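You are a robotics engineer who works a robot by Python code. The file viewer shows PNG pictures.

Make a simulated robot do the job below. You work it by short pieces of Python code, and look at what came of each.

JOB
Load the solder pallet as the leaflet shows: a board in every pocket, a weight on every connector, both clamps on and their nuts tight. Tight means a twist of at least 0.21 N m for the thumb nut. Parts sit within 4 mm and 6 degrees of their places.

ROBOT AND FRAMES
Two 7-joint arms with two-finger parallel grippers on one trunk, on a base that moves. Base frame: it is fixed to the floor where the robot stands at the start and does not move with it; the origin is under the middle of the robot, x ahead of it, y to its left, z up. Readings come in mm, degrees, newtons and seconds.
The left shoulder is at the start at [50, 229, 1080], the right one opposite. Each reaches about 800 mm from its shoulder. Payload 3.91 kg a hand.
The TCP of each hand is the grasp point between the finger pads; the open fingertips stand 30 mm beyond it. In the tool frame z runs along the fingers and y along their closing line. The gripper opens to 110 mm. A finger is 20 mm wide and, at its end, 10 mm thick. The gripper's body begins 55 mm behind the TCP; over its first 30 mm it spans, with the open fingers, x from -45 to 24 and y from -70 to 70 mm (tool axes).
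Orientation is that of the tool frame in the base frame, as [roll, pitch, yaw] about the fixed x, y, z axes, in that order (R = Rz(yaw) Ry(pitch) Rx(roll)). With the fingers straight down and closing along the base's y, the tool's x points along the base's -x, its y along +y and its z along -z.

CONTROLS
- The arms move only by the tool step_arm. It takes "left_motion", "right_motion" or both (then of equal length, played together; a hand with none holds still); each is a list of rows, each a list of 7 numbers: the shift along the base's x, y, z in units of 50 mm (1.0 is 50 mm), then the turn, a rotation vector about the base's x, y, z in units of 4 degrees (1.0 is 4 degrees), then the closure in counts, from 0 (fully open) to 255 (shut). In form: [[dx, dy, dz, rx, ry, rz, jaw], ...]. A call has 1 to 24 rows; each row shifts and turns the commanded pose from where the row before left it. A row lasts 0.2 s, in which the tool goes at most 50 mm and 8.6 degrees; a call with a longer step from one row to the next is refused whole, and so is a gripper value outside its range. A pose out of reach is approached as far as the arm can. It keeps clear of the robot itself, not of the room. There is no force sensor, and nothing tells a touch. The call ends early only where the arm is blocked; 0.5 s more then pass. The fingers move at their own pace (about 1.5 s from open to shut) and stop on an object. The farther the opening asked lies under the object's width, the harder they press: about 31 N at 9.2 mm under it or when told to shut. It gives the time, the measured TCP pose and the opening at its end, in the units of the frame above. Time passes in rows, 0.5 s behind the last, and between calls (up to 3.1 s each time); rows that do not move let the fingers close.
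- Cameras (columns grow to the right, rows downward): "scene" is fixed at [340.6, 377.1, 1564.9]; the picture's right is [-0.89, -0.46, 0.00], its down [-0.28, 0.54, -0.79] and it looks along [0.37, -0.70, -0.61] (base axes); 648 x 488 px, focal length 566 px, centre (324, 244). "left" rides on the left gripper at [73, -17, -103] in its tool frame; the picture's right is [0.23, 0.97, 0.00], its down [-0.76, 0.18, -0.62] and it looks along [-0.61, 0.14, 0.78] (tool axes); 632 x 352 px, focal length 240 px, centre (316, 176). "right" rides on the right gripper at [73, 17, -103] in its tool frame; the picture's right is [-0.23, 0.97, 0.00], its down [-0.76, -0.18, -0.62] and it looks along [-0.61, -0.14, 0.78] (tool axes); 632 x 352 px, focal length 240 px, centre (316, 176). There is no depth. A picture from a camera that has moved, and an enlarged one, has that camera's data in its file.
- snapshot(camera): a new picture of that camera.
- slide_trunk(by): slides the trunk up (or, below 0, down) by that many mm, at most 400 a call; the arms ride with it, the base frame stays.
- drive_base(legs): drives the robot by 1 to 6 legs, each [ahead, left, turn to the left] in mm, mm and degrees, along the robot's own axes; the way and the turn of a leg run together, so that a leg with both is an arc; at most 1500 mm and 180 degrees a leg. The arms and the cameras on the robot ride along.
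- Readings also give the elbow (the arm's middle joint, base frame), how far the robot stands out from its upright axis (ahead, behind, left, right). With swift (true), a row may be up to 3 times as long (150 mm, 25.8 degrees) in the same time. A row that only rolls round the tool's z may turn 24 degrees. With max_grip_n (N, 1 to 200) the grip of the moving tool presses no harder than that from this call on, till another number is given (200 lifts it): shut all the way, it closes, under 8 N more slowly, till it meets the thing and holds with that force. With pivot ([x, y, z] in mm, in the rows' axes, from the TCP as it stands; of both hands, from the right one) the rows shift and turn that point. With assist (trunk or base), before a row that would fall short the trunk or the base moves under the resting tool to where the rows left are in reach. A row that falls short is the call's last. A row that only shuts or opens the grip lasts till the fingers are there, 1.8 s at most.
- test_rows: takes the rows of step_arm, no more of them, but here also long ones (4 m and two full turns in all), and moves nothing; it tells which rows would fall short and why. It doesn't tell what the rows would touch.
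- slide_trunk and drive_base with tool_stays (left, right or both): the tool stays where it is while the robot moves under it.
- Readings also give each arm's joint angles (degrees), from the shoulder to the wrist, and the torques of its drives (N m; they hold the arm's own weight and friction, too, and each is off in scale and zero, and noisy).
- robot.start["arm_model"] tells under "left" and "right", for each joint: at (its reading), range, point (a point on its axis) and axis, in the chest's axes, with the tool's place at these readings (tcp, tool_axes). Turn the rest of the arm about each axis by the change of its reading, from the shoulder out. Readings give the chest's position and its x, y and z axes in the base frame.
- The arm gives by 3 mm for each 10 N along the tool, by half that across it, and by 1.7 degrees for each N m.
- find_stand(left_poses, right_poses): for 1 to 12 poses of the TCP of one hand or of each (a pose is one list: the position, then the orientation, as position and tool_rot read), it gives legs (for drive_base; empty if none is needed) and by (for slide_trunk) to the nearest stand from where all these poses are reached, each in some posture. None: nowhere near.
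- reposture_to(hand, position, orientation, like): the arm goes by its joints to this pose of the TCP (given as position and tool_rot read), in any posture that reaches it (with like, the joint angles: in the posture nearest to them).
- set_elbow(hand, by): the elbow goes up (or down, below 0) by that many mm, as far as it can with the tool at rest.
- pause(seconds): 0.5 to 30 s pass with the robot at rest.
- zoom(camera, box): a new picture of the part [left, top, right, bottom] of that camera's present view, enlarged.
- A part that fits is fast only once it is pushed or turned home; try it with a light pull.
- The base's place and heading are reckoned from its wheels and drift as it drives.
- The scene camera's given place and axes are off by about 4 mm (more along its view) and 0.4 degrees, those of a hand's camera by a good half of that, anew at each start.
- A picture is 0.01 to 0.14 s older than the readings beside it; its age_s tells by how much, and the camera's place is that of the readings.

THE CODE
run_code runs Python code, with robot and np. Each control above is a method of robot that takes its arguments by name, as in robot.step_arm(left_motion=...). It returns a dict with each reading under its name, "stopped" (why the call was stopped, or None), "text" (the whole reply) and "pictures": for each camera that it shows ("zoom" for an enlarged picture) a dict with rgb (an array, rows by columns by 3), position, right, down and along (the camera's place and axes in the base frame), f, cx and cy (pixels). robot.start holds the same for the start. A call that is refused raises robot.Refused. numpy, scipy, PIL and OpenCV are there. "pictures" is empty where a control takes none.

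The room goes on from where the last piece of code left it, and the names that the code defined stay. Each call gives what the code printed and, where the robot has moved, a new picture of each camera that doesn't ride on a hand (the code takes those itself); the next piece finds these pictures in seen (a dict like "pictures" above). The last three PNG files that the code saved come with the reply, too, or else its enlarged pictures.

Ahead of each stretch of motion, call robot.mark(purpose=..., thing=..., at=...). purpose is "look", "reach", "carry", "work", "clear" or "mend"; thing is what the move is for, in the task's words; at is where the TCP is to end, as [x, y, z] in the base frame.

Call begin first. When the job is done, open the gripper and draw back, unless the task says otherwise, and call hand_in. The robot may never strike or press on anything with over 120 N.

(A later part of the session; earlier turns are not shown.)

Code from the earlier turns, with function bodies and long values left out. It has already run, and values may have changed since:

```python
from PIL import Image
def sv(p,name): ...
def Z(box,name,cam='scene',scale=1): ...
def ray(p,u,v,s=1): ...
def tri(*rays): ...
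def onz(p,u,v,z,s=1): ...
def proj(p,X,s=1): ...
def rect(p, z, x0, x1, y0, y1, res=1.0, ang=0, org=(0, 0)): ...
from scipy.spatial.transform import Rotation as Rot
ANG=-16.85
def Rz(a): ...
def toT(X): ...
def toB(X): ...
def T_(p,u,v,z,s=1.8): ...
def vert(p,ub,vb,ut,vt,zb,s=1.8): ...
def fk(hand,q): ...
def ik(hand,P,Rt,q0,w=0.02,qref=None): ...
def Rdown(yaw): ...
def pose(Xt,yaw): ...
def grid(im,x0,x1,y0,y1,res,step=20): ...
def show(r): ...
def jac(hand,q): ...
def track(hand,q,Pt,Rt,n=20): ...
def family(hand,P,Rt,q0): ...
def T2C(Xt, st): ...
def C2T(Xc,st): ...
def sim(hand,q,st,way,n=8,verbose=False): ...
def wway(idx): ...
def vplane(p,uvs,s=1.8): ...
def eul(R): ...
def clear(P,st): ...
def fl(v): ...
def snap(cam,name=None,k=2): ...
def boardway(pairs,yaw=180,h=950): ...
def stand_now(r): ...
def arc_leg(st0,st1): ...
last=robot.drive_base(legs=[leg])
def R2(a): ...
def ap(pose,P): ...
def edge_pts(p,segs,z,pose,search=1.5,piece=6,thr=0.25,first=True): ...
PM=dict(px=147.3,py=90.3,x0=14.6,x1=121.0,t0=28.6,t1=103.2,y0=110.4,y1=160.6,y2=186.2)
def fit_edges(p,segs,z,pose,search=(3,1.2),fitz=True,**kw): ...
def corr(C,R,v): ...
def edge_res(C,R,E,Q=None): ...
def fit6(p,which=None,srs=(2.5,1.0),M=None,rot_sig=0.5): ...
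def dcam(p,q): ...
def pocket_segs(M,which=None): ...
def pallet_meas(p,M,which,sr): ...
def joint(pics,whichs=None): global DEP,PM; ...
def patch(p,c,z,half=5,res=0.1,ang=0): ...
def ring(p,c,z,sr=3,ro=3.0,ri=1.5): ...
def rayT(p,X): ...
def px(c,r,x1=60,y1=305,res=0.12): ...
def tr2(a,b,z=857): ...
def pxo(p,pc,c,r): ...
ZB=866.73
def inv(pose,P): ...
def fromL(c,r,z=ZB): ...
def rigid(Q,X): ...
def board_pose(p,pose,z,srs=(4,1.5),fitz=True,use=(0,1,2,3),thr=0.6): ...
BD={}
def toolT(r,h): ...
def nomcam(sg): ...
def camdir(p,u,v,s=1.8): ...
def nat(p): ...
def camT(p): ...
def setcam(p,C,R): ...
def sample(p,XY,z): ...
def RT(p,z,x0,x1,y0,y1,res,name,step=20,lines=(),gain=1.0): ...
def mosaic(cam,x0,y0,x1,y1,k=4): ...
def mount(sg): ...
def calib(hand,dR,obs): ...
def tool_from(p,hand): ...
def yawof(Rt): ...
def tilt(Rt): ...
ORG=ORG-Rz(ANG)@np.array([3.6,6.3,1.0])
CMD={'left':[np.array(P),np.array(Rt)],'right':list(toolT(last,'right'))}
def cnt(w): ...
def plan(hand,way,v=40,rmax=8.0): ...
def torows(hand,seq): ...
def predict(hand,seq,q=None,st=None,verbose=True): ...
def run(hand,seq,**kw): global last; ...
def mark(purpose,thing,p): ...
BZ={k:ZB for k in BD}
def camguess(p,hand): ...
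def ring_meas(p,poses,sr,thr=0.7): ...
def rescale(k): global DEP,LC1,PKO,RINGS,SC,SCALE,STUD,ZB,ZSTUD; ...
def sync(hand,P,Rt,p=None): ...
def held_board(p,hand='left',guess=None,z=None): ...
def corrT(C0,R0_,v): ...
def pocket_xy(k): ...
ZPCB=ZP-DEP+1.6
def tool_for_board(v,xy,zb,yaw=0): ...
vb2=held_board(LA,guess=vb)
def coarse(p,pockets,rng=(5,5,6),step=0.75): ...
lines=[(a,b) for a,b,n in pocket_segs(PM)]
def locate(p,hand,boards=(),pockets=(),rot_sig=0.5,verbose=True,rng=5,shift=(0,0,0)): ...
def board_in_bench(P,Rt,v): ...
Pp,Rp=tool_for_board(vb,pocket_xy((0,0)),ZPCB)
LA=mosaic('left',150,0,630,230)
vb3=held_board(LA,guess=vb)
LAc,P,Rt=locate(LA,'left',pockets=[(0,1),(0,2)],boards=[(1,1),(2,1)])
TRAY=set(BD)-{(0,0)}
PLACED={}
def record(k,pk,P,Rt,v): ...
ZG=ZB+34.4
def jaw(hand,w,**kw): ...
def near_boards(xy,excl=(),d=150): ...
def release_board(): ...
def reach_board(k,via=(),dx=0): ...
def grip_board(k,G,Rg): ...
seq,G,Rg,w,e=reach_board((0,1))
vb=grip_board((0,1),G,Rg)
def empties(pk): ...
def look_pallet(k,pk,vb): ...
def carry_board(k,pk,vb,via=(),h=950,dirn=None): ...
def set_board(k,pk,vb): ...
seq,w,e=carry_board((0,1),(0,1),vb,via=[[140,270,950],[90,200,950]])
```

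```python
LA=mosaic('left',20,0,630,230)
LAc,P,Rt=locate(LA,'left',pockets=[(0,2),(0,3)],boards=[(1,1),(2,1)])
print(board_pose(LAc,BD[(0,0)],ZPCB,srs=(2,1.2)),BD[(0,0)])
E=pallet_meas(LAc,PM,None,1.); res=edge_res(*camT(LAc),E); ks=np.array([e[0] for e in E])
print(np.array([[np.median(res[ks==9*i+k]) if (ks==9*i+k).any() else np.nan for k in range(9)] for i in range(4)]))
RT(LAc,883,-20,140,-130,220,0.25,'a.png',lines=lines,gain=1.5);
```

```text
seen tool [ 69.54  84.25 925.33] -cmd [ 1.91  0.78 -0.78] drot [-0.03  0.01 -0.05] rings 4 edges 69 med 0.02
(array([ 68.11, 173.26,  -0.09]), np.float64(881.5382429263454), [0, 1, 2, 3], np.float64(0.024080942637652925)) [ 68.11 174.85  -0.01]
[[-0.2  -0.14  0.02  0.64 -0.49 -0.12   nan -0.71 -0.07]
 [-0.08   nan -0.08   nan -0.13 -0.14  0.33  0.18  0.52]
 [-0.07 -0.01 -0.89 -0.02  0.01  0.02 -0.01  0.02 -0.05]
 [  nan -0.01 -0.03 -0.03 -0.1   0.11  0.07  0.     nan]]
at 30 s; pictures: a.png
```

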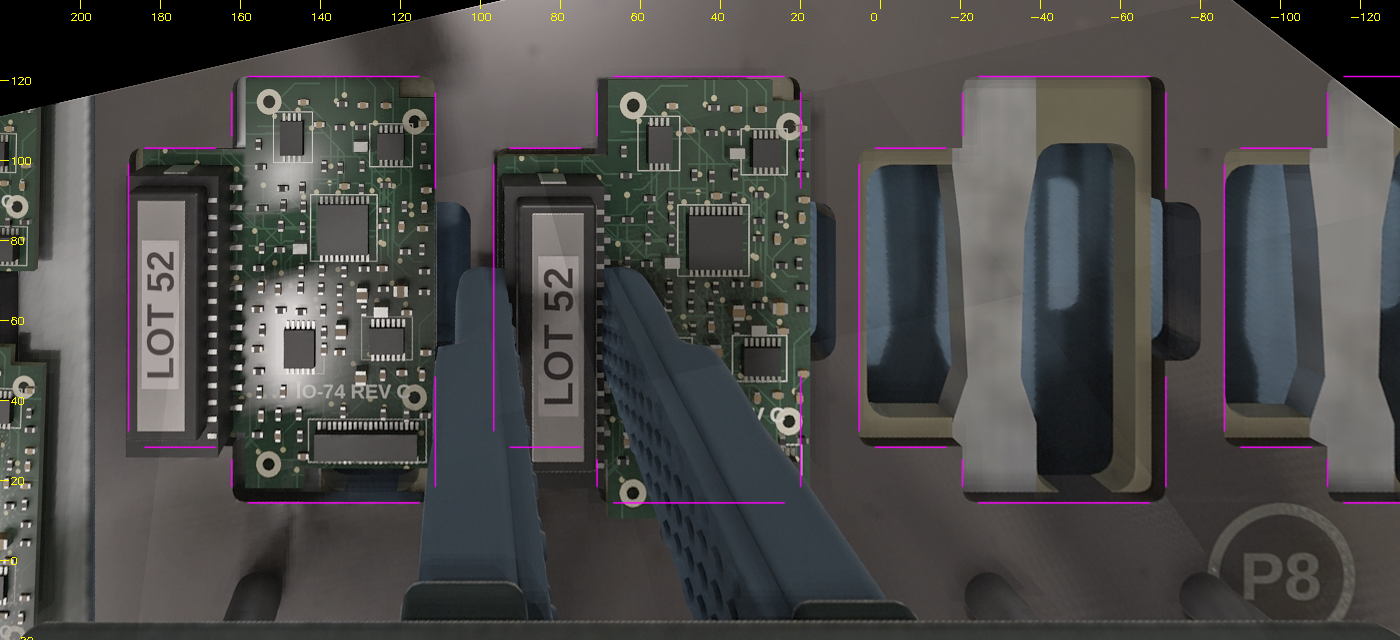

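```python
TRUST=set(TRAY)
def remeasure(p,skip=()):
    for pk,k in PLACED.items():
        if k in skip or k in TRUST: continue
        r=board_pose(p,BD[k],ZPCB,srs=(3,1.2),thr=0.7)
        if r and len(r[2])>=3 and r[3]<0.12:
            print('  placed',pk,'off',r[0]-np.r_[pocket_xy(pk),0],'z',round(r[1],2))
            if abs(r[1]-ZPCB)<0.5:
                r=board_pose(p,r[0],ZPCB,srs=(1.2,),thr=0.7,fitz=False); BD[k]=r[0]; TRUST.add(k)
def look_pallet(k,pk,vb):
    global LA
    LA=mosaic('left',20,0,630,230)
    r=held_board(LA,guess=vb)
    xy=pocket_xy(pk)
    LAc,P,Rt=locate(LA,'left',pockets=empties(pk),boards=[b for b in near_boards(xy,[k],230) if b in TRUST])
    if LAc['med']<0.05: remeasure(LAc,[k])
    X,rv=board_in_bench(P,Rt,r[0]); print('  held',r[0],r[1],'board err',X-np.r_[xy,ZPCB],rv)
    return LAc,P,Rt,r[0],X-np.r_[xy,ZPCB],rv
TRUST.discard((0,1))
set_board((0,1),(0,1),vb)
```

```text
seen tool [ 69.54  84.24 925.33] -cmd [ 1.91  0.78 -0.78] drot [-0.03  0.01 -0.05] rings 4 edges 69 med 0.022
  placed (0, 0) off [ 0.99 -1.26 -0.09] z 881.53
  held [ 0.48  0.2  34.21 -0.04  0.23 -0.09] 4 board err [2.03 0.86 9.52] [ 0.02 -0.16 -0.01]
left cmd [ 67.6   83.4  915.51] read-cmd [-3.15 -2.04 -2.91] [ 0.04 -0.33 -0.16] w 20.0 q [  33.   37.  -44.   99. -131.   99.   58.] el [-105.  329. 1068.] t 31.3 chest 1275.2
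seen tool [ 67.86  83.46 916.08] -cmd [0.26 0.06 0.56] drot [-0.01 -0.21 -0.04] rings 8 edges 66 med 0.021
  held [ 0.48  0.19 34.2  -0.04  0.24 -0.09] 4 board err [0.39 0.06 0.28] [-0.01 -0.22 -0.05]
at 31 s; pictures: scene, b.png
```

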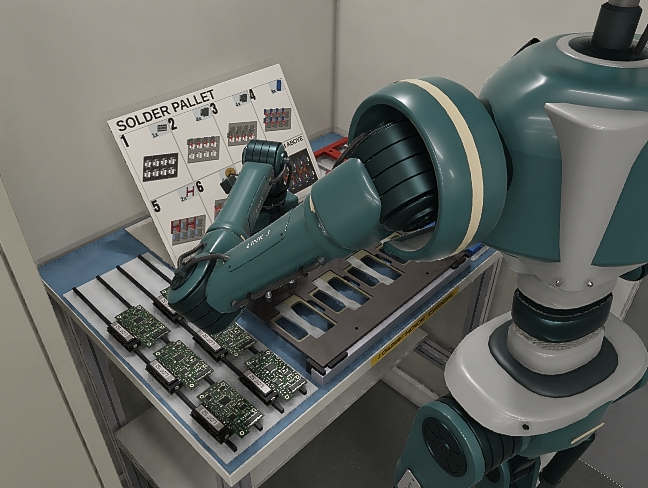

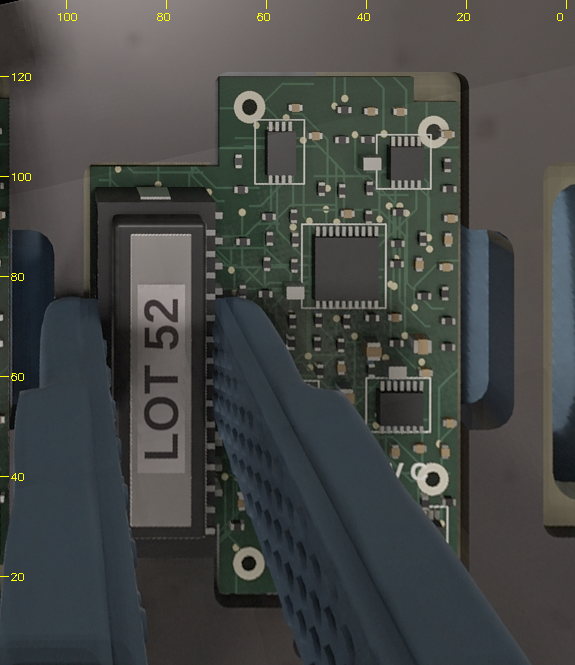

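```python
ORG=ORG-Rz(ANG)@np.array([2.0,2.0,3.3])
release_board()
seq,G,Rg,w,e=reach_board((1,0))
st=stand_now(last)
fam=family('left',T2C(CMD['left'][0],st),Rz(-st[2])@CMD['left'][1],last['left_joint angles'])
for k,qq,e in fam[-5:]:
    print(k,qq,C2T(e,st)); q1,_,_=predict('left',seq,qq)
seq2,G,Rg,w,e=reach_board((1,0),dx=15)
```

```text
left cmd [ 67.6   83.4  915.51] read-cmd [-0.95  0.02  0.49] [-0.36  0.17 -0.16] w 35.0 q [  33.   37.  -44.   99. -131.   99.   58.] el [-103.  331. 1071.] t 31.9 chest 1275.2
pred clear(cab,wall,tab) [  8. 479. 121.] err 0.0 q [  16.   68.  -27.   84. -111.   79.   23.] elbow [-170.  464. 1160.]
3 [  26.35   27.96  -30.29   98.88 -141.96  107.06   49.51] [-130.16  297.4  1033.25]
pred clear(cab,wall,tab) [ 26. 479.  83.] err 0.0 q [   9.   55.   -5.   84. -125.   91.   16.] elbow [-184.  437. 1102.]
4 [  24.41   24.72  -26.17   98.88 -146.09  109.29   46.28] [-139.18  284.69 1022.83]
pred clear(cab,wall,tab) [ 33. 479.  73.] err 0.0 q [   9.   51.    0.   84. -130.   95.   14.] elbow [-186.  424. 1085.]
5 [  22.77   21.37  -22.26   98.88 -150.42  111.29   42.84] [-148.    270.93 1013.6 ]
pred clear(cab,wall,tab) [ 30. 479.  63.] err 0.0 q [   9.   53.   -2.   84. -128.   94.   15.] elbow [-185.  429. 1091.]
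6 [  21.41   17.93  -18.54   98.88 -154.91  113.02   39.22] [-156.53  256.27 1005.69]
pred clear(cab,wall,tab) [ 31. 479.  62.] err 0.0 q [   9.   52.   -1.   84. -128.   94.   14.] elbow [-185.  427. 1089.]
7 [  20.32   14.44  -15.     98.88 -159.54  114.48   35.43] [-164.67  240.89  999.14]
pred clear(cab,wall,tab) [ 30. 479.  63.] err 0.0 q [   9.   52.   -1.   84. -128.   94.   15.] elbow [-185.  428. 1090.]
pred clear(cab,wall,tab) [ 10. 479. 121.] err 0.0 q [  20.   65.  -28.   80. -112.   81.   20.] elbow [-159.  454. 1151.]
at 32 s; pictures: scene
```

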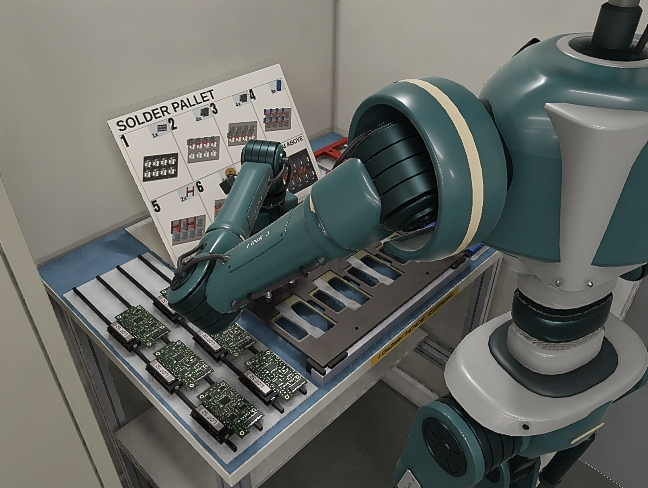

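```python
seq,G,Rg,w,e=reach_board((1,0))
cut=next(i for i,s_ in enumerate(seq) if s_[0][1]>250)+1
run('left',seq[:cut])
st=stand_now(last)
fam=family('left',T2C(CMD['left'][0],st),Rz(-st[2])@CMD['left'][1],last['left_joint angles'])
qq,el=fam[-2][1:]; dz=C2T(el,st)[2]-toT(last['left_elbow'])[2]; print(dz); predict('left',seq[cut:],qq)
last=robot.set_elbow(hand='left',by=float(dz)); show(last)
q,w,e=predict('left',seq[cut:]); assert w.min()>18
run('left',seq[cut:])
vb=grip_board((1,0),G,Rg); TRUST.discard((1,0))
```

```text
pred clear(cab,wall,tab) [  8. 479. 121.] err 0.0 q [  16.   68.  -27.   84. -111.   79.   23.] elbow [-170.  464. 1160.]
left cmd [ 92.48 252.05 942.84] read-cmd [ 1.49 -1.12 -0.04] [-0.18 -0.3  -0.06] w 35.0 q [  24.   61.  -32.  100. -117.   90.   42.] el [-143.  437. 1140.] t 33.6 chest 1275.2
-103.11393627477628
pred clear(cab,wall,tab) [ 46. 591.  93.] err 0.0 q [   9.   44.    7.   84. -138.  100.    9.] elbow [-187.  400. 1060.]
left T [ 92.93 250.2  944.2 ] rot [179.7, -0.1, -16.2] w 35.0 q [13.4, 35.0, 0.1, 100.3, -142.8, 111.5, 24.3] elbowT [-172.9  354.1 1037.6]
right T [-130.34 -314.25  992.6 ] rot [158.2, -11.8, 58.7] w 110.0 q [-0.4, 12.9, 0.8, 133.9, -154.4, 108.6, -75.1] elbowT [-441.64 -302.06  978.1 ]
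t 34.8 stop None baseT [-418.65    3.94] -17.1 out [504.0, 295.0, 470.0, 353.0] chest z 1275.5
pred clear(cab,wall,tab) [ 48. 591.  90.] err 0.0 q [   9.   43.    8.   84. -139.  101.    8.] elbow [-187.  397. 1058.]
left cmd [110.38 373.45 907.99] read-cmd [-0.24  0.34 -0.19] [-0.1  -0.    0.07] w 35.0 q [   8.   54.   -2.   84. -127.   92.   15.] el [-188.  433. 1099.] t 36.2 chest 1275.7
seen tool [109.55 372.65 908.08] -cmd [-0.84 -0.8   0.09] drot [-0.12  0.12  0.13] rings 10 edges 0 med 0.018
left cmd [110.38 373.45 900.99] read-cmd [0.3  0.29 0.51] [ 0.   -0.1  -0.23] w 19.9 q [   8.   53.   -3.   83. -127.   91.   15.] el [-183.  431. 1096.] t 38.2 chest 1275.7
tool in board (array([ 0.15,  0.18, 35.24,  0.03, -0.04, -0.21]), 4, np.float64(0.016187942270260436))
at 38 s; pictures: scene, a.png
```

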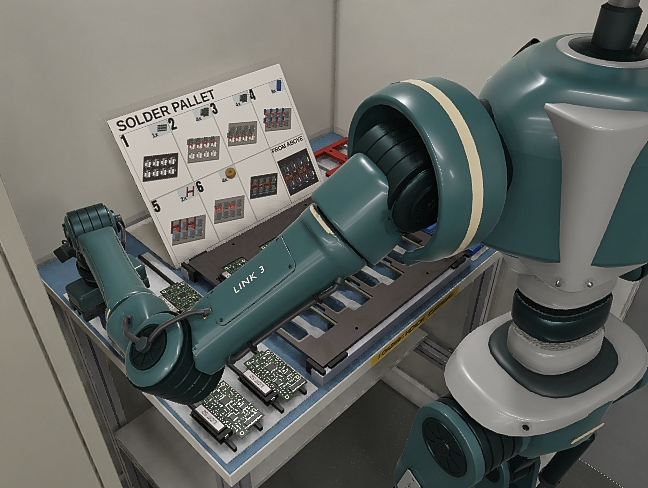

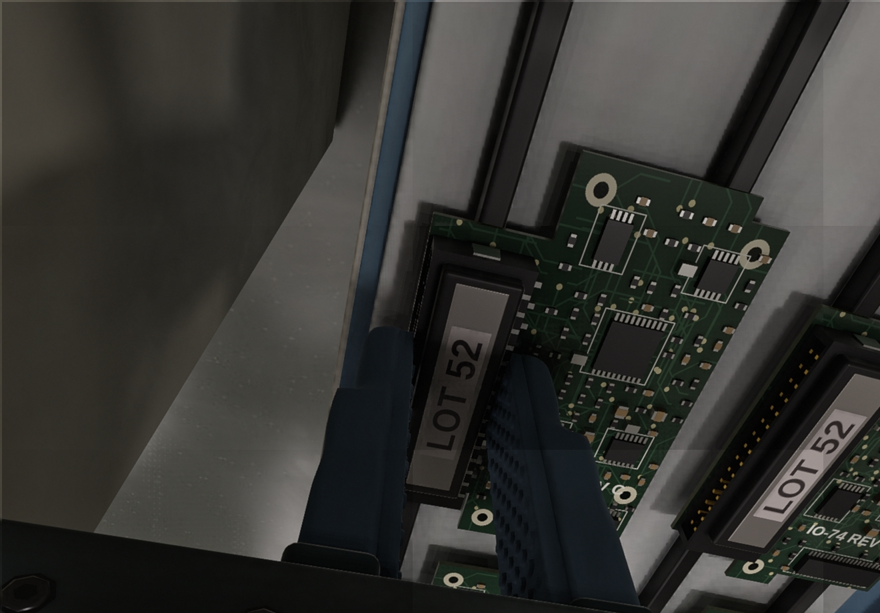

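```python
seq,w,e=carry_board((1,0),(0,2),vb,via=[[85,100,950]]); assert w.min()>15 and e<2
run('left',seq)
set_board((1,0),(0,2),vb)
```

```text
pred clear(cab,wall,tab) [ 29. 388.  80.] err 0.0 q [  34.   15.  -36.   91. -148.  109.   54.] elbow [-109.  221. 1033.]
left cmd [ 67.27  -7.94 926.84] read-cmd [ 1.91 -0.13  0.26] [ 0.17  0.03 -0.04] w 19.9 q [  44.   25.  -54.   91. -131.  100.   66.] el [ -68.  258. 1080.] t 41.5 chest 1275.9
seen tool [ 68.75  -6.56 926.87] -cmd [1.49 1.38 0.03] drot [0.07 0.09 0.11] rings 2 edges 41 med 0.018
  placed (0, 1) off [ 0.24  0.09 -0.05] z 881.48
  held [ 0.17  0.15 35.16  0.05  0.01 -0.23] 4 board err [ 1.45  1.44 10.11] [0.06 0.04 0.13]
left cmd [ 67.28  -7.97 916.46] read-cmd [-0.33 -1.72  1.24] [-0.15 -0.21 -0.32] w 19.9 q [  43.   25.  -55.   90. -132.   98.   65.] el [ -70.  256. 1078.] t 42.5 chest 1275.9
seen tool [ 67.36  -7.51 917.16] -cmd [0.08 0.46 0.69] drot [-0.18 -0.07 -0.19] rings 6 edges 41 med 0.013
  held [ 0.16  0.14 35.13  0.03  0.02 -0.22] 4 board err [0.13 0.37 0.43] [-0.16 -0.08 -0.2 ]
at 43 s; pictures: scene, b.png
```

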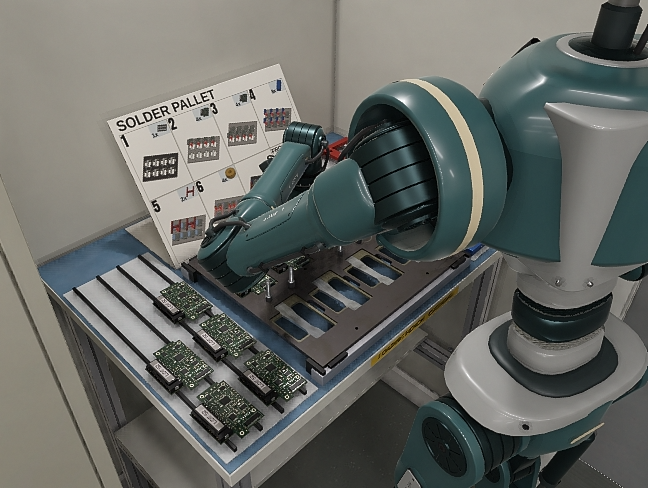

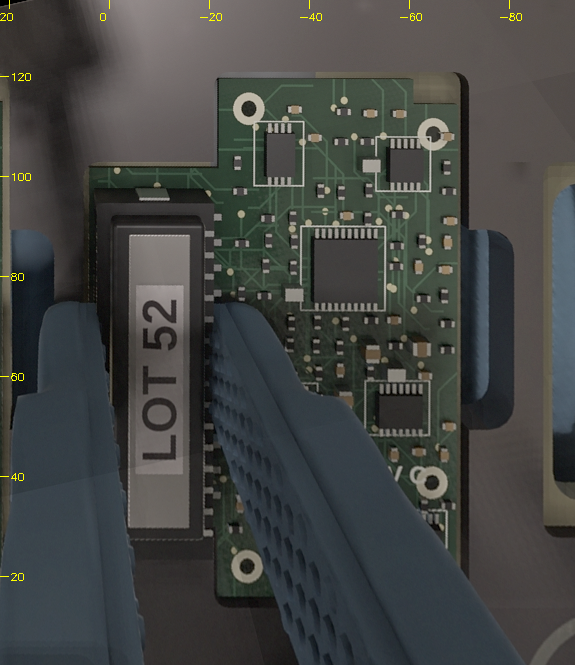

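```python
def release_board(pk=None):
    mark('clear','board',CMD['left'][0]+[0,0,35]); jaw('left',35)
    if pk is not None:
        LA=mosaic('left',20,0,630,230); xy=pocket_xy(pk)
        LAc,P,Rt=locate(LA,'left',pockets=empties(pk),boards=[b for b in near_boards(xy,[],230) if b in TRUST])
        if LAc['med']<0.05: remeasure(LAc)
release_board((0,2))
seq,G,Rg,w,e=reach_board((1,1)); assert w.min()>15 and e<2
run('left',seq)
vb=grip_board((1,1),G,Rg); TRUST.discard((1,1))
seq,w,e=carry_board((1,1),(0,3),vb,via=[[85,50,950]]); assert w.min()>15 and e<2
run('left',seq)
set_board((1,1),(0,3),vb)
```

```text
left cmd [ 67.28  -7.97 916.46] read-cmd [-0.36 -1.63  1.14] [-0.15 -0.21 -0.32] w 35.2 q [  43.   25.  -55.   90. -132.   98.   65.] el [ -70.  256. 1078.] t 43.1 chest 1275.9
seen tool [ 67.3   -7.38 917.11] -cmd [0.01 0.59 0.65] drot [-0.17 -0.09 -0.19] rings 5 edges 41 med 0.016
  placed (0, 2) off [ 0.13  0.52 -0.17] z 881.5
pred clear(cab,wall,tab) [ 41. 388. 127.] err 0.0 q [  28.   63.  -40.   91. -114.   82.   34.] elbow [-142.  440. 1147.]
left cmd [111.45 284.92 907.99] read-cmd [-0.99  0.89 -0.79] [-0.21 -0.29 -0.13] w 35.2 q [  28.   64.  -42.   91. -114.   80.   34.] el [-138.  443. 1158.] t 45.7 chest 1275.9
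seen tool [110.24 284.34 908.37] -cmd [-1.21 -0.58  0.38] drot [-0.26 -0.2  -0.07] rings 7 edges 0 med 0.015
left cmd [111.45 284.92 900.99] read-cmd [ 0.4  -0.57 -0.19] [ 0.21  0.19 -0.13] w 19.9 q [  28.   62.  -42.   90. -114.   80.   34.] el [-137.  439. 1151.] t 47.4 chest 1275.9
tool in board (array([ 0.42,  0.14, 33.89,  0.09,  0.18, -0.16]), 4, np.float64(0.01862120391248112))
pred clear(cab,wall,tab) [ 40. 296. 136.] err 0.0 q [  51.   10.  -59.   75. -133.   98.   68.] elbow [ -58.  172. 1089.]
left cmd [ 67.54 -99.3  925.49] read-cmd [ 0.76 -0.05  0.51] [ 0.21 -0.18 -0.39] w 19.9 q [  51.   10.  -59.   75. -133.   98.   68.] el [ -57.  171. 1094.] t 50.8 chest 1274.4
seen tool [ 69.86 -98.12 925.55] -cmd [2.32 1.18 0.06] drot [ 0.11 -0.04 -0.26] rings 6 edges 0 med 0.015
  held [ 0.43  0.11 33.94  0.14  0.19 -0.15] 4 board err [ 2.34  1.25 10.01] [ 0.06 -0.05 -0.26]
left cmd [ 67.55 -99.32 915.24] read-cmd [-1.47 -2.37  0.16] [ 0.06 -0.1   0.  ] w 19.9 q [  49.   10.  -58.   74. -135.   97.   67.] el [ -62.  172. 1084.] t 51.8 chest 1275.9
seen tool [ 67.27 -99.31 915.45] -cmd [-0.28  0.02  0.21] drot [0.   0.02 0.25] rings 6 edges 0 med 0.017
  held [ 0.39  0.06 33.91  0.19  0.16 -0.13] 4 board err [-0.28  0.04 -0.06] [-0.05  0.06  0.23]
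at 52 s; pictures: scene, a.png, b.png
```

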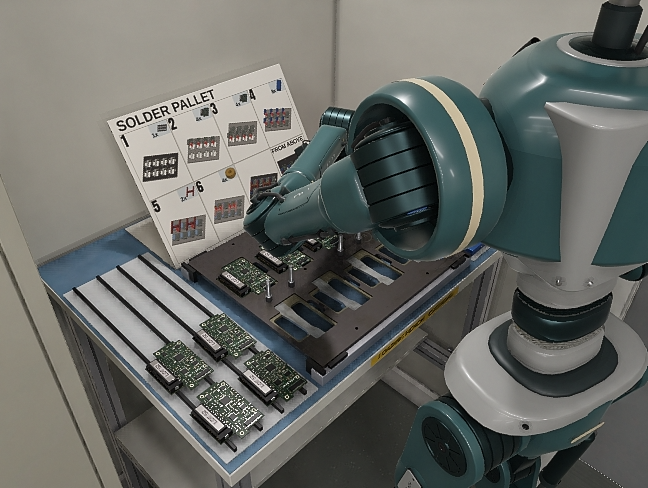

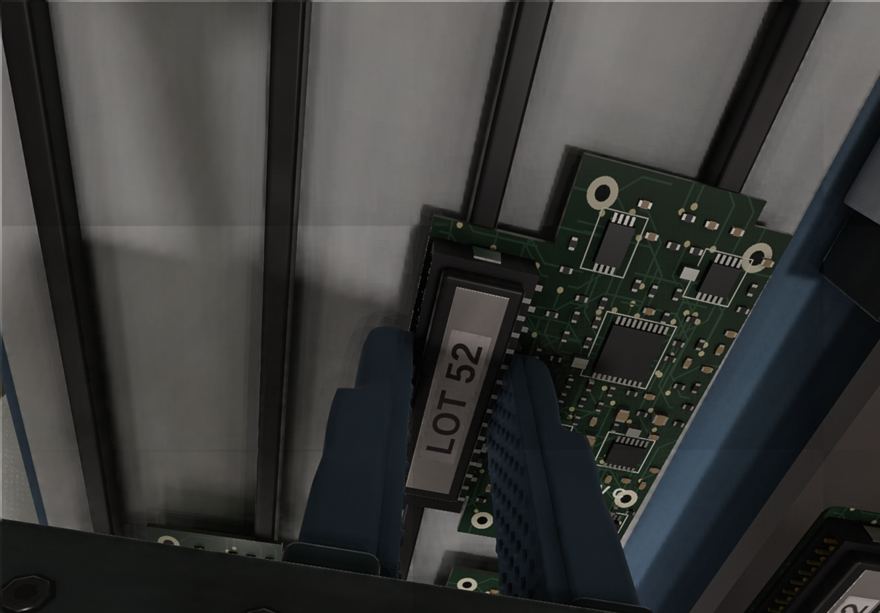

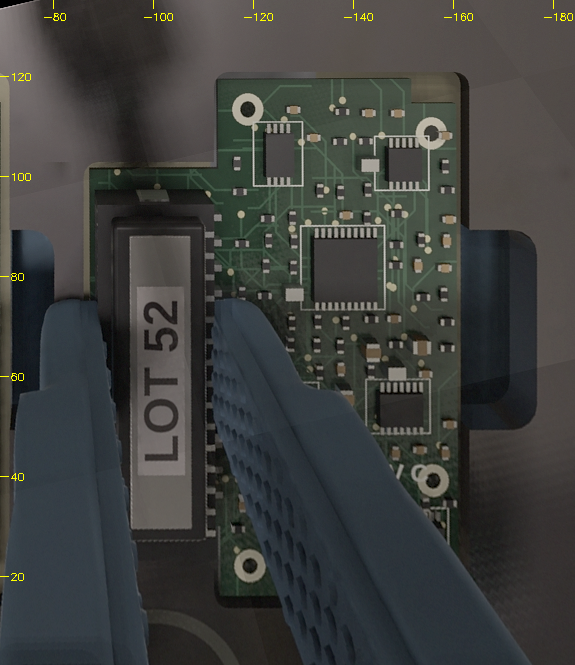

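```python
release_board((0,3))
P0=CMD['left'][0]
seq=plan('left',[dict(p=P0+[0,0,18],v=18),dict(p=P0+[2,15,36],v=28),dict(p=[85,280,950],v=42)])
q1,w,e=predict('left',seq); st0=stand_now(last)
def nearway(pairs):
    way=[]
    for b,p in pairs:
        b=BD[b][:2];p=pocket_xy(p)
        way+=[[*b,937,180],[*b,901,180],[*b,945,180],[-98,230,950,180],[-98,p[1]+15,950,180],[*p,916,180],[*p,950,180],[-90,230,950,180]]
    return way
pairs=[((2,1),(1,0)),((2,0),(1,1)),((3,1),(1,2)),((3,0),(1,3))]
for st in [(st0[0]-95,st0[1],st0[2],st0[3]),(st0[0]-95,st0[1]+5,-10,st0[3]),(st0[0]-70,st0[1]+5,-5,st0[3])]:
    print(st,sim('left',q1,st,nearway(pairs),5)[1:],C2T(fk('left',q1)[0],st))
```

```text
left cmd [ 67.55 -99.32 915.24] read-cmd [-1.5  -2.27  0.06] [ 0.06 -0.1   0.  ] w 35.1 q [  49.   10.  -58.   74. -135.   97.   67.] el [ -62.  172. 1084.] t 52.3 chest 1275.8
seen tool [ 67.26 -99.32 915.37] -cmd [-0.29  0.    0.13] drot [-0.02  0.06  0.24] rings 5 edges 0 med 0.017
  placed (0, 3) off [-0.32 -0.02  0.25] z 881.64
pred clear(cab,wall,tab) [ 40. 296. 133.] err 0.0 q [  26.   68.  -36.  101. -111.   86.   40.] elbow [-154.  459. 1170.]
(np.float64(-513.6495626462238), np.float64(3.9366762109704987), -17.15, 1275.8) (array([ 47.01, 296.49,  91.01]), np.float64(0.3572102364669614), array([  -7.28,    8.48,  -53.73,   85.88, -142.25,   41.07,   25.72]), array([ 42.93, 108.86, -18.72, 125.54, -93.7 , 111.46,  74.83])) [-10. 280. 950.]
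(np.float64(-513.6495626462238), np.float64(8.936676210970498), -10, 1275.8) (array([ 49.29, 296.49, 104.76]), np.float64(0.11639461356652618), array([   5.51,    0.89,  -60.35,   76.71, -140.05,   64.41,   22.75]), array([  48.22,   89.23,  -32.23,  121.27, -103.33,  108.67,   72.55])) [-48.28 345.54 950.  ]
(np.float64(-488.6495626462237), np.float64(8.936676210970498), -5, 1275.8) (array([ 48.84, 296.49, 101.16]), np.float64(0.09856321901848647), array([  10.33,   -3.98,  -63.92,   76.51, -140.78,   70.59,   23.24]), array([  47.73,   82.16,  -35.35,  122.68, -108.03,  109.42,   73.13])) [-54.39 384.82 950.  ]
at 52 s; pictures: scene, 409_zoom.png, 410_zoom.png, 411_zoom.png
```

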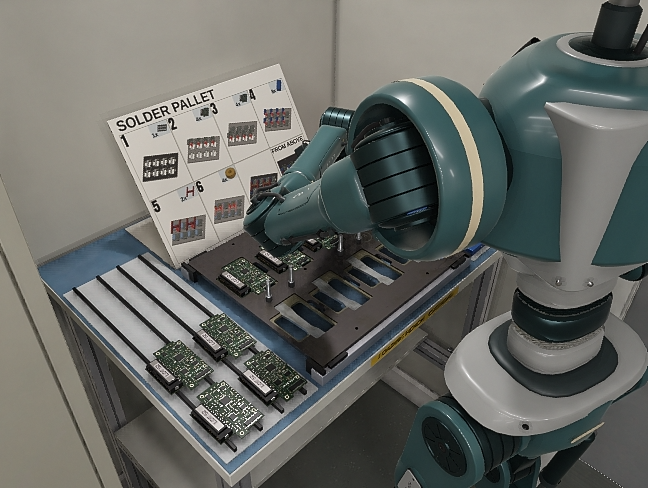

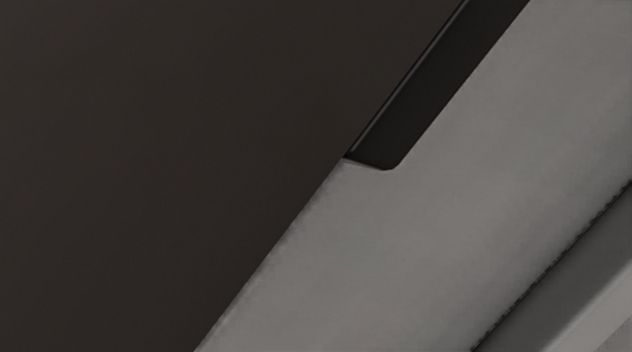

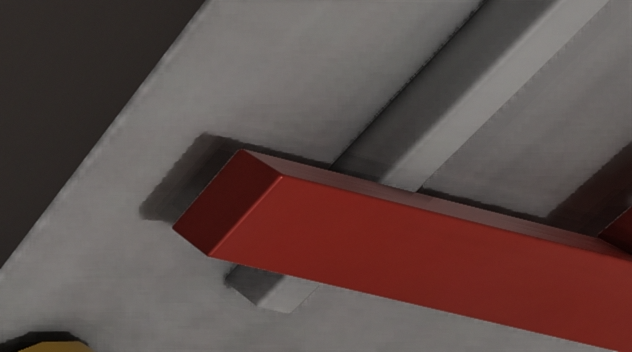

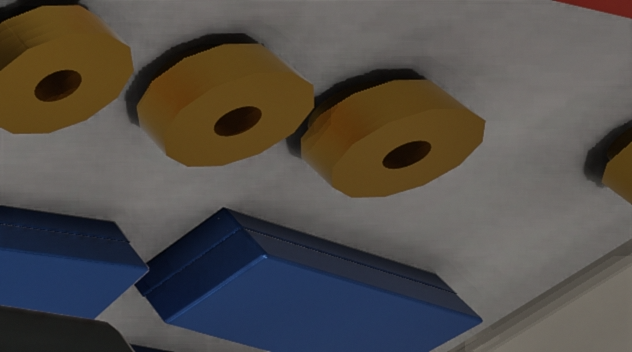

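```python
LN,_,_=locate(LA,'left',boards=[b for b in near_boards(pocket_xy((0,3)),[],230) if b in TRUST],verbose=False)
def drive_to(st1,**kw):
    global last
    st0=stand_now(last); leg=arc_leg(st0,st1); print('leg',np.round(leg,1))
    last=robot.drive_base(legs=[leg],**kw); st=stand_now(last)
    for h in CMD:
        CMD[h]=[C2T(T2C(CMD[h][0],st0),st[:3]+(st0[3],)),Rz(st[2]-st0[2])@CMD[h][1]]
    show(last)
    if last['stopped']: raise RuntimeError(last['text'])
b=BD[(2,1)]; st1=(st0[0]-92,st0[1]+3,-14,st0[3])
pre=C2T(T2C([b[0],b[1]-5,950],st1),st0); print(pre)
mark('reach','board',[b[0],b[1],ZG])
seq=plan('left',[dict(p=P0+[0,0,18],v=18),dict(p=P0+[2,15,36],v=28),dict(p=pre,R=Rdown(180+b[2]-(st1[2]-st0[2])),v=42)])
q1,w,e=predict('left',seq); assert w.min()>15
run('left',seq)
drive_to(st1)
LA=mosaic('left',100,0,560,230)
LAc,P,Rt=locate(LA,'left',boards=[(2,0),(2,1),(3,0),(3,1)],rng=10,rot_sig=1.5)
Image.fromarray(LA['rgb'][:920,400:2240]).resize((1100,550)).save('a.png')
```

```text
[ 98.68 248.86 950.  ]
pred clear(cab,wall,tab) [ 47. 296. 135.] err 0.0 q [  31.   63.  -39.   99. -114.   89.   37.] elbow [-135.  438. 1152.]
left cmd [ 98.68 248.86 950.  ] read-cmd [-1.86  0.22  0.3 ] [ 0.09 -0.11 -0.07] w 35.1 q [  35.   65.  -46.  100. -111.   86.   39.] el [-132.  443. 1172.] t 54.8 chest 1275.3
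leg [-89.4 -21.8   3.1]
left T [ -9.49 279.26 950.7 ] rot [-179.8, 0.1, -18.7] w 35.1 q [34.9, 65.3, -46.1, 100.2, -111.5, 85.6, 39.6] elbowT [-243.74  463.47 1170.9 ]
right T [-203.25 -294.65  992.  ] rot [158.2, -11.9, 62.0] w 110.0 q [-0.5, 12.9, 0.8, 133.8, -154.4, 108.5, -75.1] elbowT [-514.94 -300.13  977.6 ]
t 56.2 stop None baseT [-508.69   10.41] -14.0 out [512.0, 295.0, 574.0, 353.0] chest z 1275.7
seen tool [ -9.53 277.82 950.21] -cmd [-4.16 -5.14  0.21] drot [ 0.12 -0.07  0.29] rings 9 edges 0 med 0.017
at 56 s; pictures: scene, a.png
```

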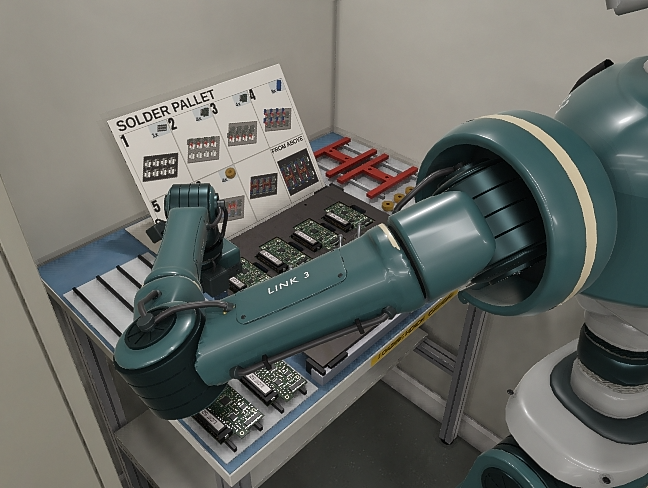

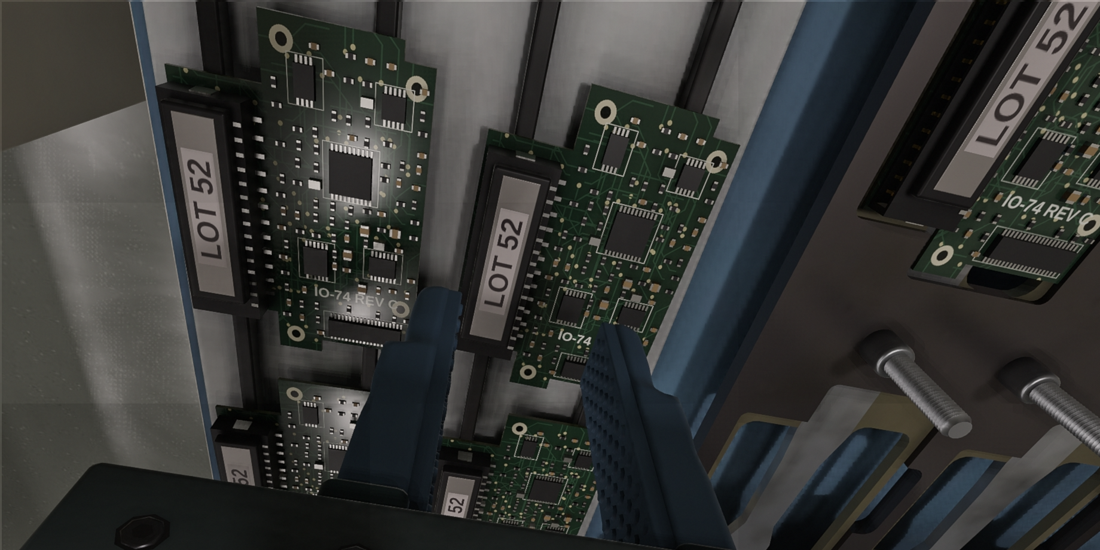

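```python
sync('left',P,Rt)
k=(2,1); b=BD[k]; G=np.r_[b[:2],ZG]; Rg=Rdown(180+b[2]-0.3)
run('left',plan('left',[dict(p=G+[0,0,20],R=Rg,v=20),dict(p=G+[0,0,7],v=12)]))
vb=grip_board(k,G,Rg); TRUST.discard(k)
seq,w,e=carry_board(k,(1,0),vb,via=[[-80,255,950],[-92,215,950]]); assert w.min()>15 and e<2
run('left',seq)
set_board(k,(1,0),vb)
```

```text
left cmd [ -7.56 284.92 907.99] read-cmd [0.17 1.56 0.41] [ 0.1  -0.   -0.02] w 35.1 q [  32.   63.  -48.   95. -114.   80.   37.] el [-246.  457. 1158.] t 57.7 chest 1275.7
seen tool [ -7.5  284.37 908.26] -cmd [ 0.06 -0.55  0.27] drot [ 0.08 -0.04  0.06] rings 8 edges 0 med 0.012
left cmd [ -7.56 284.92 900.99] read-cmd [1.81 1.64 0.11] [ 0.1  -0.1  -0.02] w 20.0 q [  32.   63.  -48.   94. -115.   79.   36.] el [-249.  456. 1155.] t 59.3 chest 1275.7
tool in board (array([ 0.58,  0.11, 34.6 ,  0.16, -0.15, -0.05]), 4, np.float64(0.01722041371884231))
pred clear(cab,wall,tab) [ 98. 570. 163.] err 0.0 q [  33.   55.  -52.  114. -122.   91.   62.] elbow [-235.  431. 1123.]
left cmd [-79.59 174.63 926.2 ] read-cmd [2.27 2.59 0.9 ] [-0.06  0.15  0.  ] w 20.0 q [  32.   56.  -51.  114. -122.   90.   61.] el [-234.  432. 1128.] t 61.3 chest 1275.7
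seen tool [-77.92 175.74 926.31] -cmd [1.67 1.12 0.11] drot [-0.04  0.2  -0.06] rings 7 edges 69 med 0.02
  held [ 0.58  0.1  34.56  0.15 -0.13 -0.05] 4 board err [ 1.57  1.11 10.15] [-0.03  0.18 -0.06]
left cmd [-79.6  174.62 915.86] read-cmd [0.42 0.78 0.74] [-0.05  0.03  0.  ] w 20.0 q [  31.   55.  -52.  113. -123.   89.   61.] el [-237.  429. 1125.] t 62.2 chest 1275.7
seen tool [-79.48 174.12 916.14] -cmd [ 0.12 -0.49  0.28] drot [-0.05  0.16 -0.1 ] rings 5 edges 67 med 0.017
  held [ 0.58  0.1  34.6   0.16 -0.14 -0.05] 4 board err [ 0.02 -0.54 -0.06] [-0.06  0.17 -0.1 ]
at 62 s; pictures: scene, a.png, b.png
```

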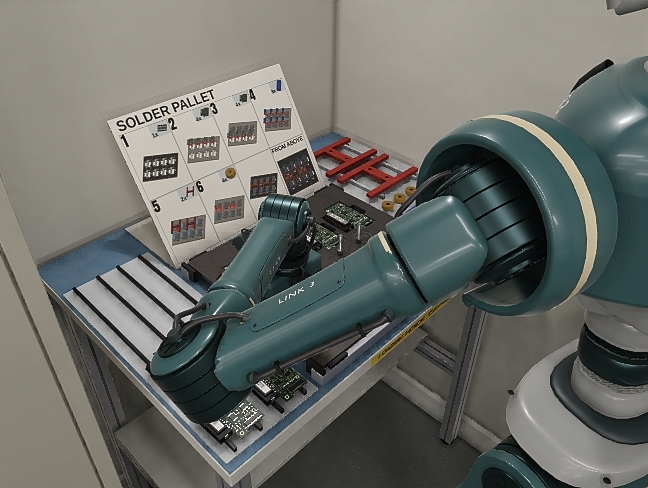

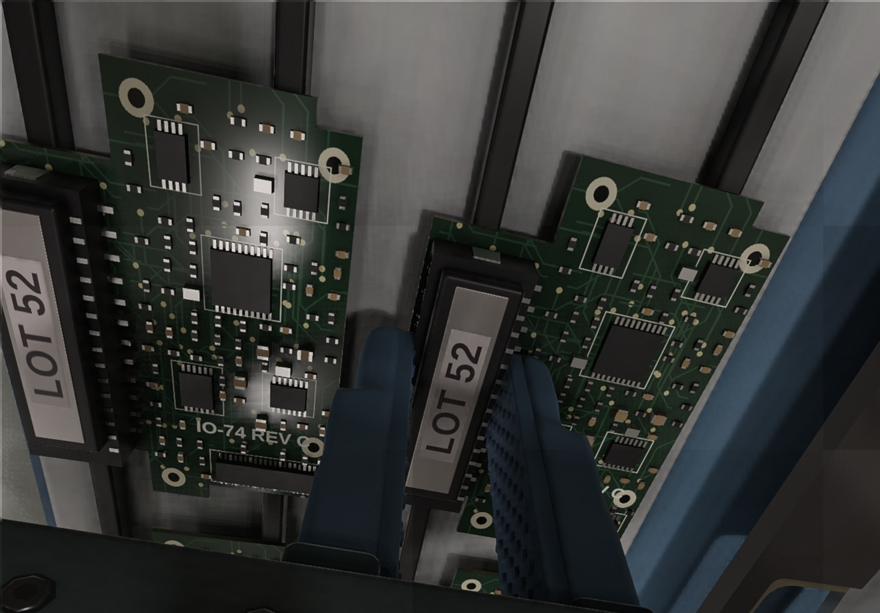

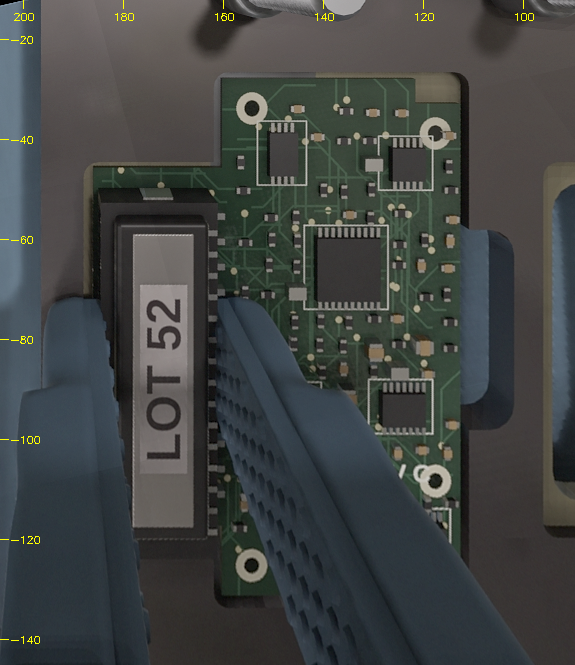

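```python
def do_board(prev,k,pk,via):
    release_board(prev)
    seq,G,Rg,w,e=reach_board(k); assert w.min()>15 and e<2
    run('left',seq)
    vb=grip_board(k,G,Rg); TRUST.discard(k)
    seq,w,e=carry_board(k,pk,vb,via=via); assert w.min()>15 and e<2
    run('left',seq)
    set_board(k,pk,vb)
do_board((1,0),(2,0),(1,1),[[-85,260,950],[-92,150,950]])
```

```text
left cmd [-79.6  174.62 915.86] read-cmd [0.42 0.78 0.64] [-0.05  0.03  0.  ] w 35.3 q [  31.   55.  -52.  113. -123.   89.   61.] el [-237.  429. 1125.] t 62.8 chest 1275.7
seen tool [-79.49 174.12 916.1 ] -cmd [ 0.11 -0.5   0.24] drot [-0.05  0.15 -0.09] rings 5 edges 67 med 0.022
  placed (1, 0) off [ 0.02 -0.51 -0.07] z 881.49
pred clear(cab,wall,tab) [ 47. 570. 158.] err 0.0 q [  27.   72.  -45.   90. -107.   74.   27.] elbow [-273.  487. 1185.]
left cmd [ -8.63 373.48 907.99] read-cmd [-1.11  1.1  -0.79] [ 0.    0.   -0.13] w 35.3 q [  26.   72.  -45.   90. -107.   73.   26.] el [-277.  483. 1191.] t 65.0 chest 1275.7
seen tool [-10.13 372.73 907.9 ] -cmd [-1.51 -0.75 -0.09] drot [ 0.06  0.08 -0.26] rings 6 edges 0 med 0.007
left cmd [ -8.63 373.48 900.99] read-cmd [ 1.09  1.45 -1.29] [-0.2  -0.4   0.27] w 20.3 q [  26.   71.  -45.   88. -107.   72.   26.] el [-275.  483. 1185.] t 66.4 chest 1275.7
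tool in board (array([ 0.75,  0.27, 33.73, -0.11, -0.18, -0.02]), 4, np.float64(0.025524540450781785))
pred clear(cab,wall,tab) [ 47. 480. 133.] err 0.0 q [  39.   39.  -56.  109. -127.   98.   69.] elbow [-201.  358. 1086.]
left cmd [-79.42  83.47 925.33] read-cmd [ 2.31  3.01 -0.63] [-0.09 -0.22  0.37] w 20.2 q [  37.   40.  -56.  109. -128.   97.   69.] el [-204.  360. 1089.] t 69.2 chest 1275.7
seen tool [-77.43  85.27 924.51] -cmd [ 1.99  1.8  -0.81] drot [-0.12 -0.06  0.42] rings 6 edges 69 med 0.021
  held [ 0.75  0.2  33.72 -0.09 -0.18 -0.02] 4 board err [2.04 1.77 9.19] [-0.14 -0.07  0.42]
left cmd [-79.43  83.41 915.02] read-cmd [0.2  1.08 0.58] [-0.01 -0.12 -0.13] w 20.2 q [  37.   40.  -56.  108. -129.   96.   68.] el [-205.  359. 1087.] t 70.1 chest 1275.7
seen tool [-79.92  83.26 915.61] -cmd [-0.5  -0.14  0.59] drot [-0.12 -0.03 -0.1 ] rings 7 edges 68 med 0.019
  held [ 0.75  0.21 33.72 -0.09 -0.18 -0.02] 4 board err [-0.48 -0.21  0.29] [-0.12 -0.03 -0.1 ]
at 70 s; pictures: scene, a.png, b.png
```

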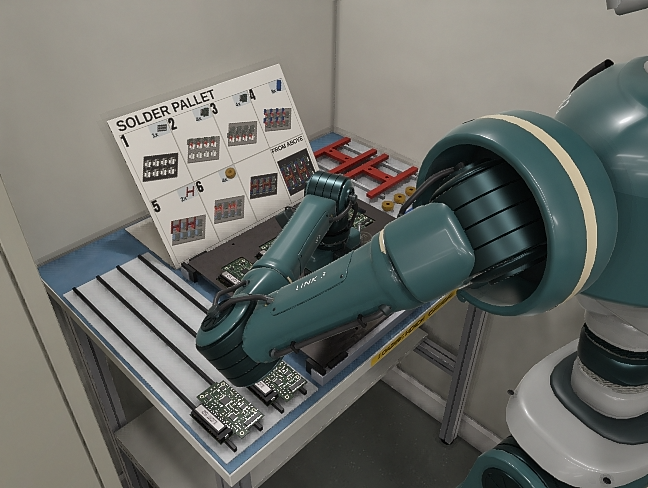

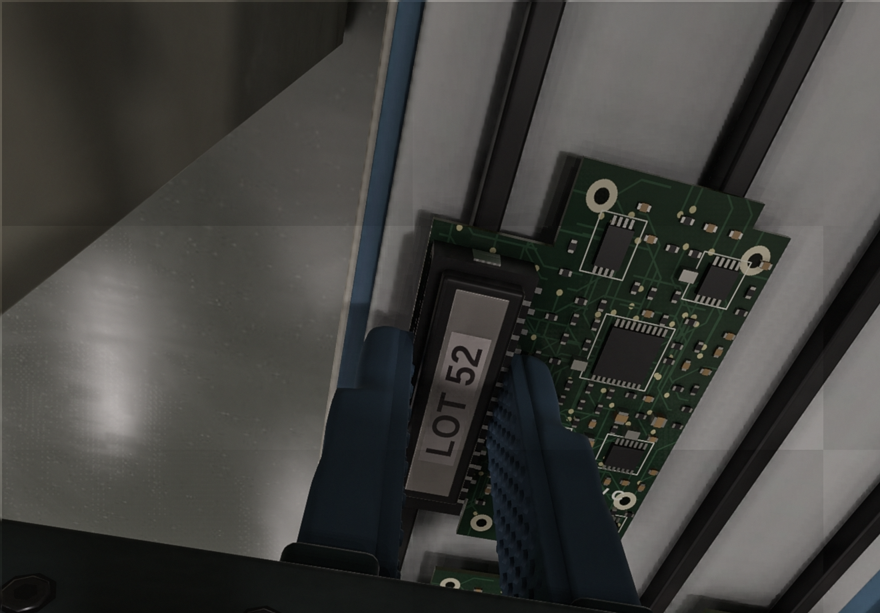

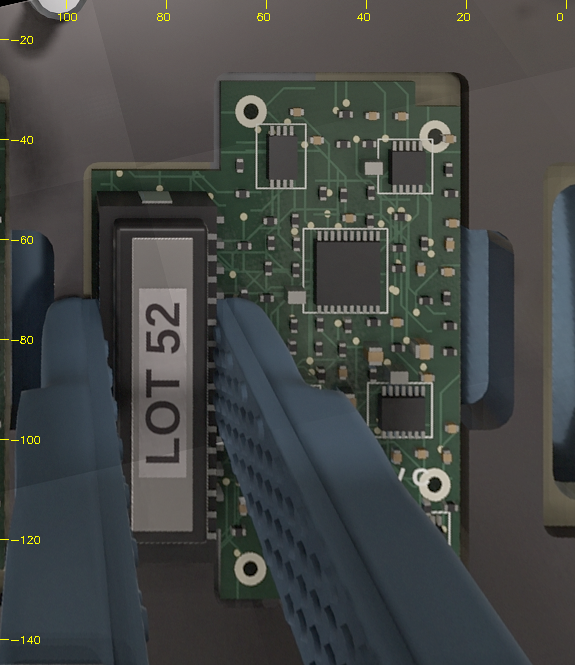

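```python
ZG=ZB+34.7
do_board((1,1),(3,1),(1,2),[[-92,60,950]])
```

```text
left cmd [-79.43  83.41 915.02] read-cmd [0.2  1.08 0.48] [-0.01 -0.12 -0.13] w 35.1 q [  37.   40.  -56.  108. -129.   96.   68.] el [-205.  359. 1087.] t 70.7 chest 1275.7
seen tool [-79.92  83.21 915.52] -cmd [-0.5 -0.2  0.5] drot [-0.13 -0.05 -0.11] rings 6 edges 68 med 0.021
  placed (1, 1) off [-0.49 -0.28 -0.07] z 881.5
pred clear(cab,wall,tab) [148. 480. 134.] err 0.0 q [  16.   79.  -48.  121. -116.   70.   54.] elbow [-299.  505. 1210.]
left cmd [-127.44  284.93  908.29] read-cmd [-0.63  0.83  2.31] [-0.01 -0.3  -0.04] w 35.1 q [  16.   80.  -48.  121. -117.   69.   54.] el [-303.  506. 1219.] t 72.9 chest 1275.7
seen tool [-127.63  283.6   909.76] -cmd [-0.19 -1.34  1.47] drot [-0.03 -0.16 -0.01] rings 8 edges 0 med 0.015
left cmd [-127.44  284.93  901.29] read-cmd [0.36 1.03 0.61] [-0.   -0.2  -0.04] w 20.0 q [  15.   79.  -49.  120. -118.   68.   54.] el [-302.  504. 1210.] t 74.8 chest 1275.7
tool in board (array([-0.57,  0.11, 34.99,  0.13, -0.21, -0.01]), 4, np.float64(0.02196688368087507))
pred clear(cab,wall,tab) [151. 388. 116.] err 0.0 q [  43.   23.  -60.   99. -132.  102.   74.] elbow [-178.  272. 1069.]
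left cmd [-80.74  -8.01 926.59] read-cmd [ 0.66  1.85 -1.09] [-0.03 -0.19 -0.14] w 20.0 q [  46.   25.  -64.  100. -129.   98.   76.] el [-169.  281. 1084.] t 77.5 chest 1273.9
seen tool [-80.46  -6.87 925.96] -cmd [ 0.28  1.14 -0.63] drot [-0.09 -0.08 -0.12] rings 6 edges 39 med 0.013
  held [-0.58  0.09 35.01  0.16 -0.22 -0.02] 4 board err [0.33 1.08 9.35] [-0.13 -0.06 -0.11]
left cmd [-80.75  -8.03 916.31] read-cmd [ 0.43  0.23 -0.01] [ 0.04  0.02 -0.03] w 20.0 q [  45.   25.  -65.   98. -130.   97.   75.] el [-170.  277. 1084.] t 78.9 chest 1273.9
seen tool [-80.32  -8.42 916.59] -cmd [ 0.43 -0.39  0.28] drot [ 0.03  0.11 -0.09] rings 6 edges 39 med 0.02
  held [-0.58  0.09 35.    0.15 -0.21 -0.02] 4 board err [ 0.37 -0.37 -0.01] [ 0.03  0.11 -0.09]
at 79 s; pictures: scene, a.png, b.png
```

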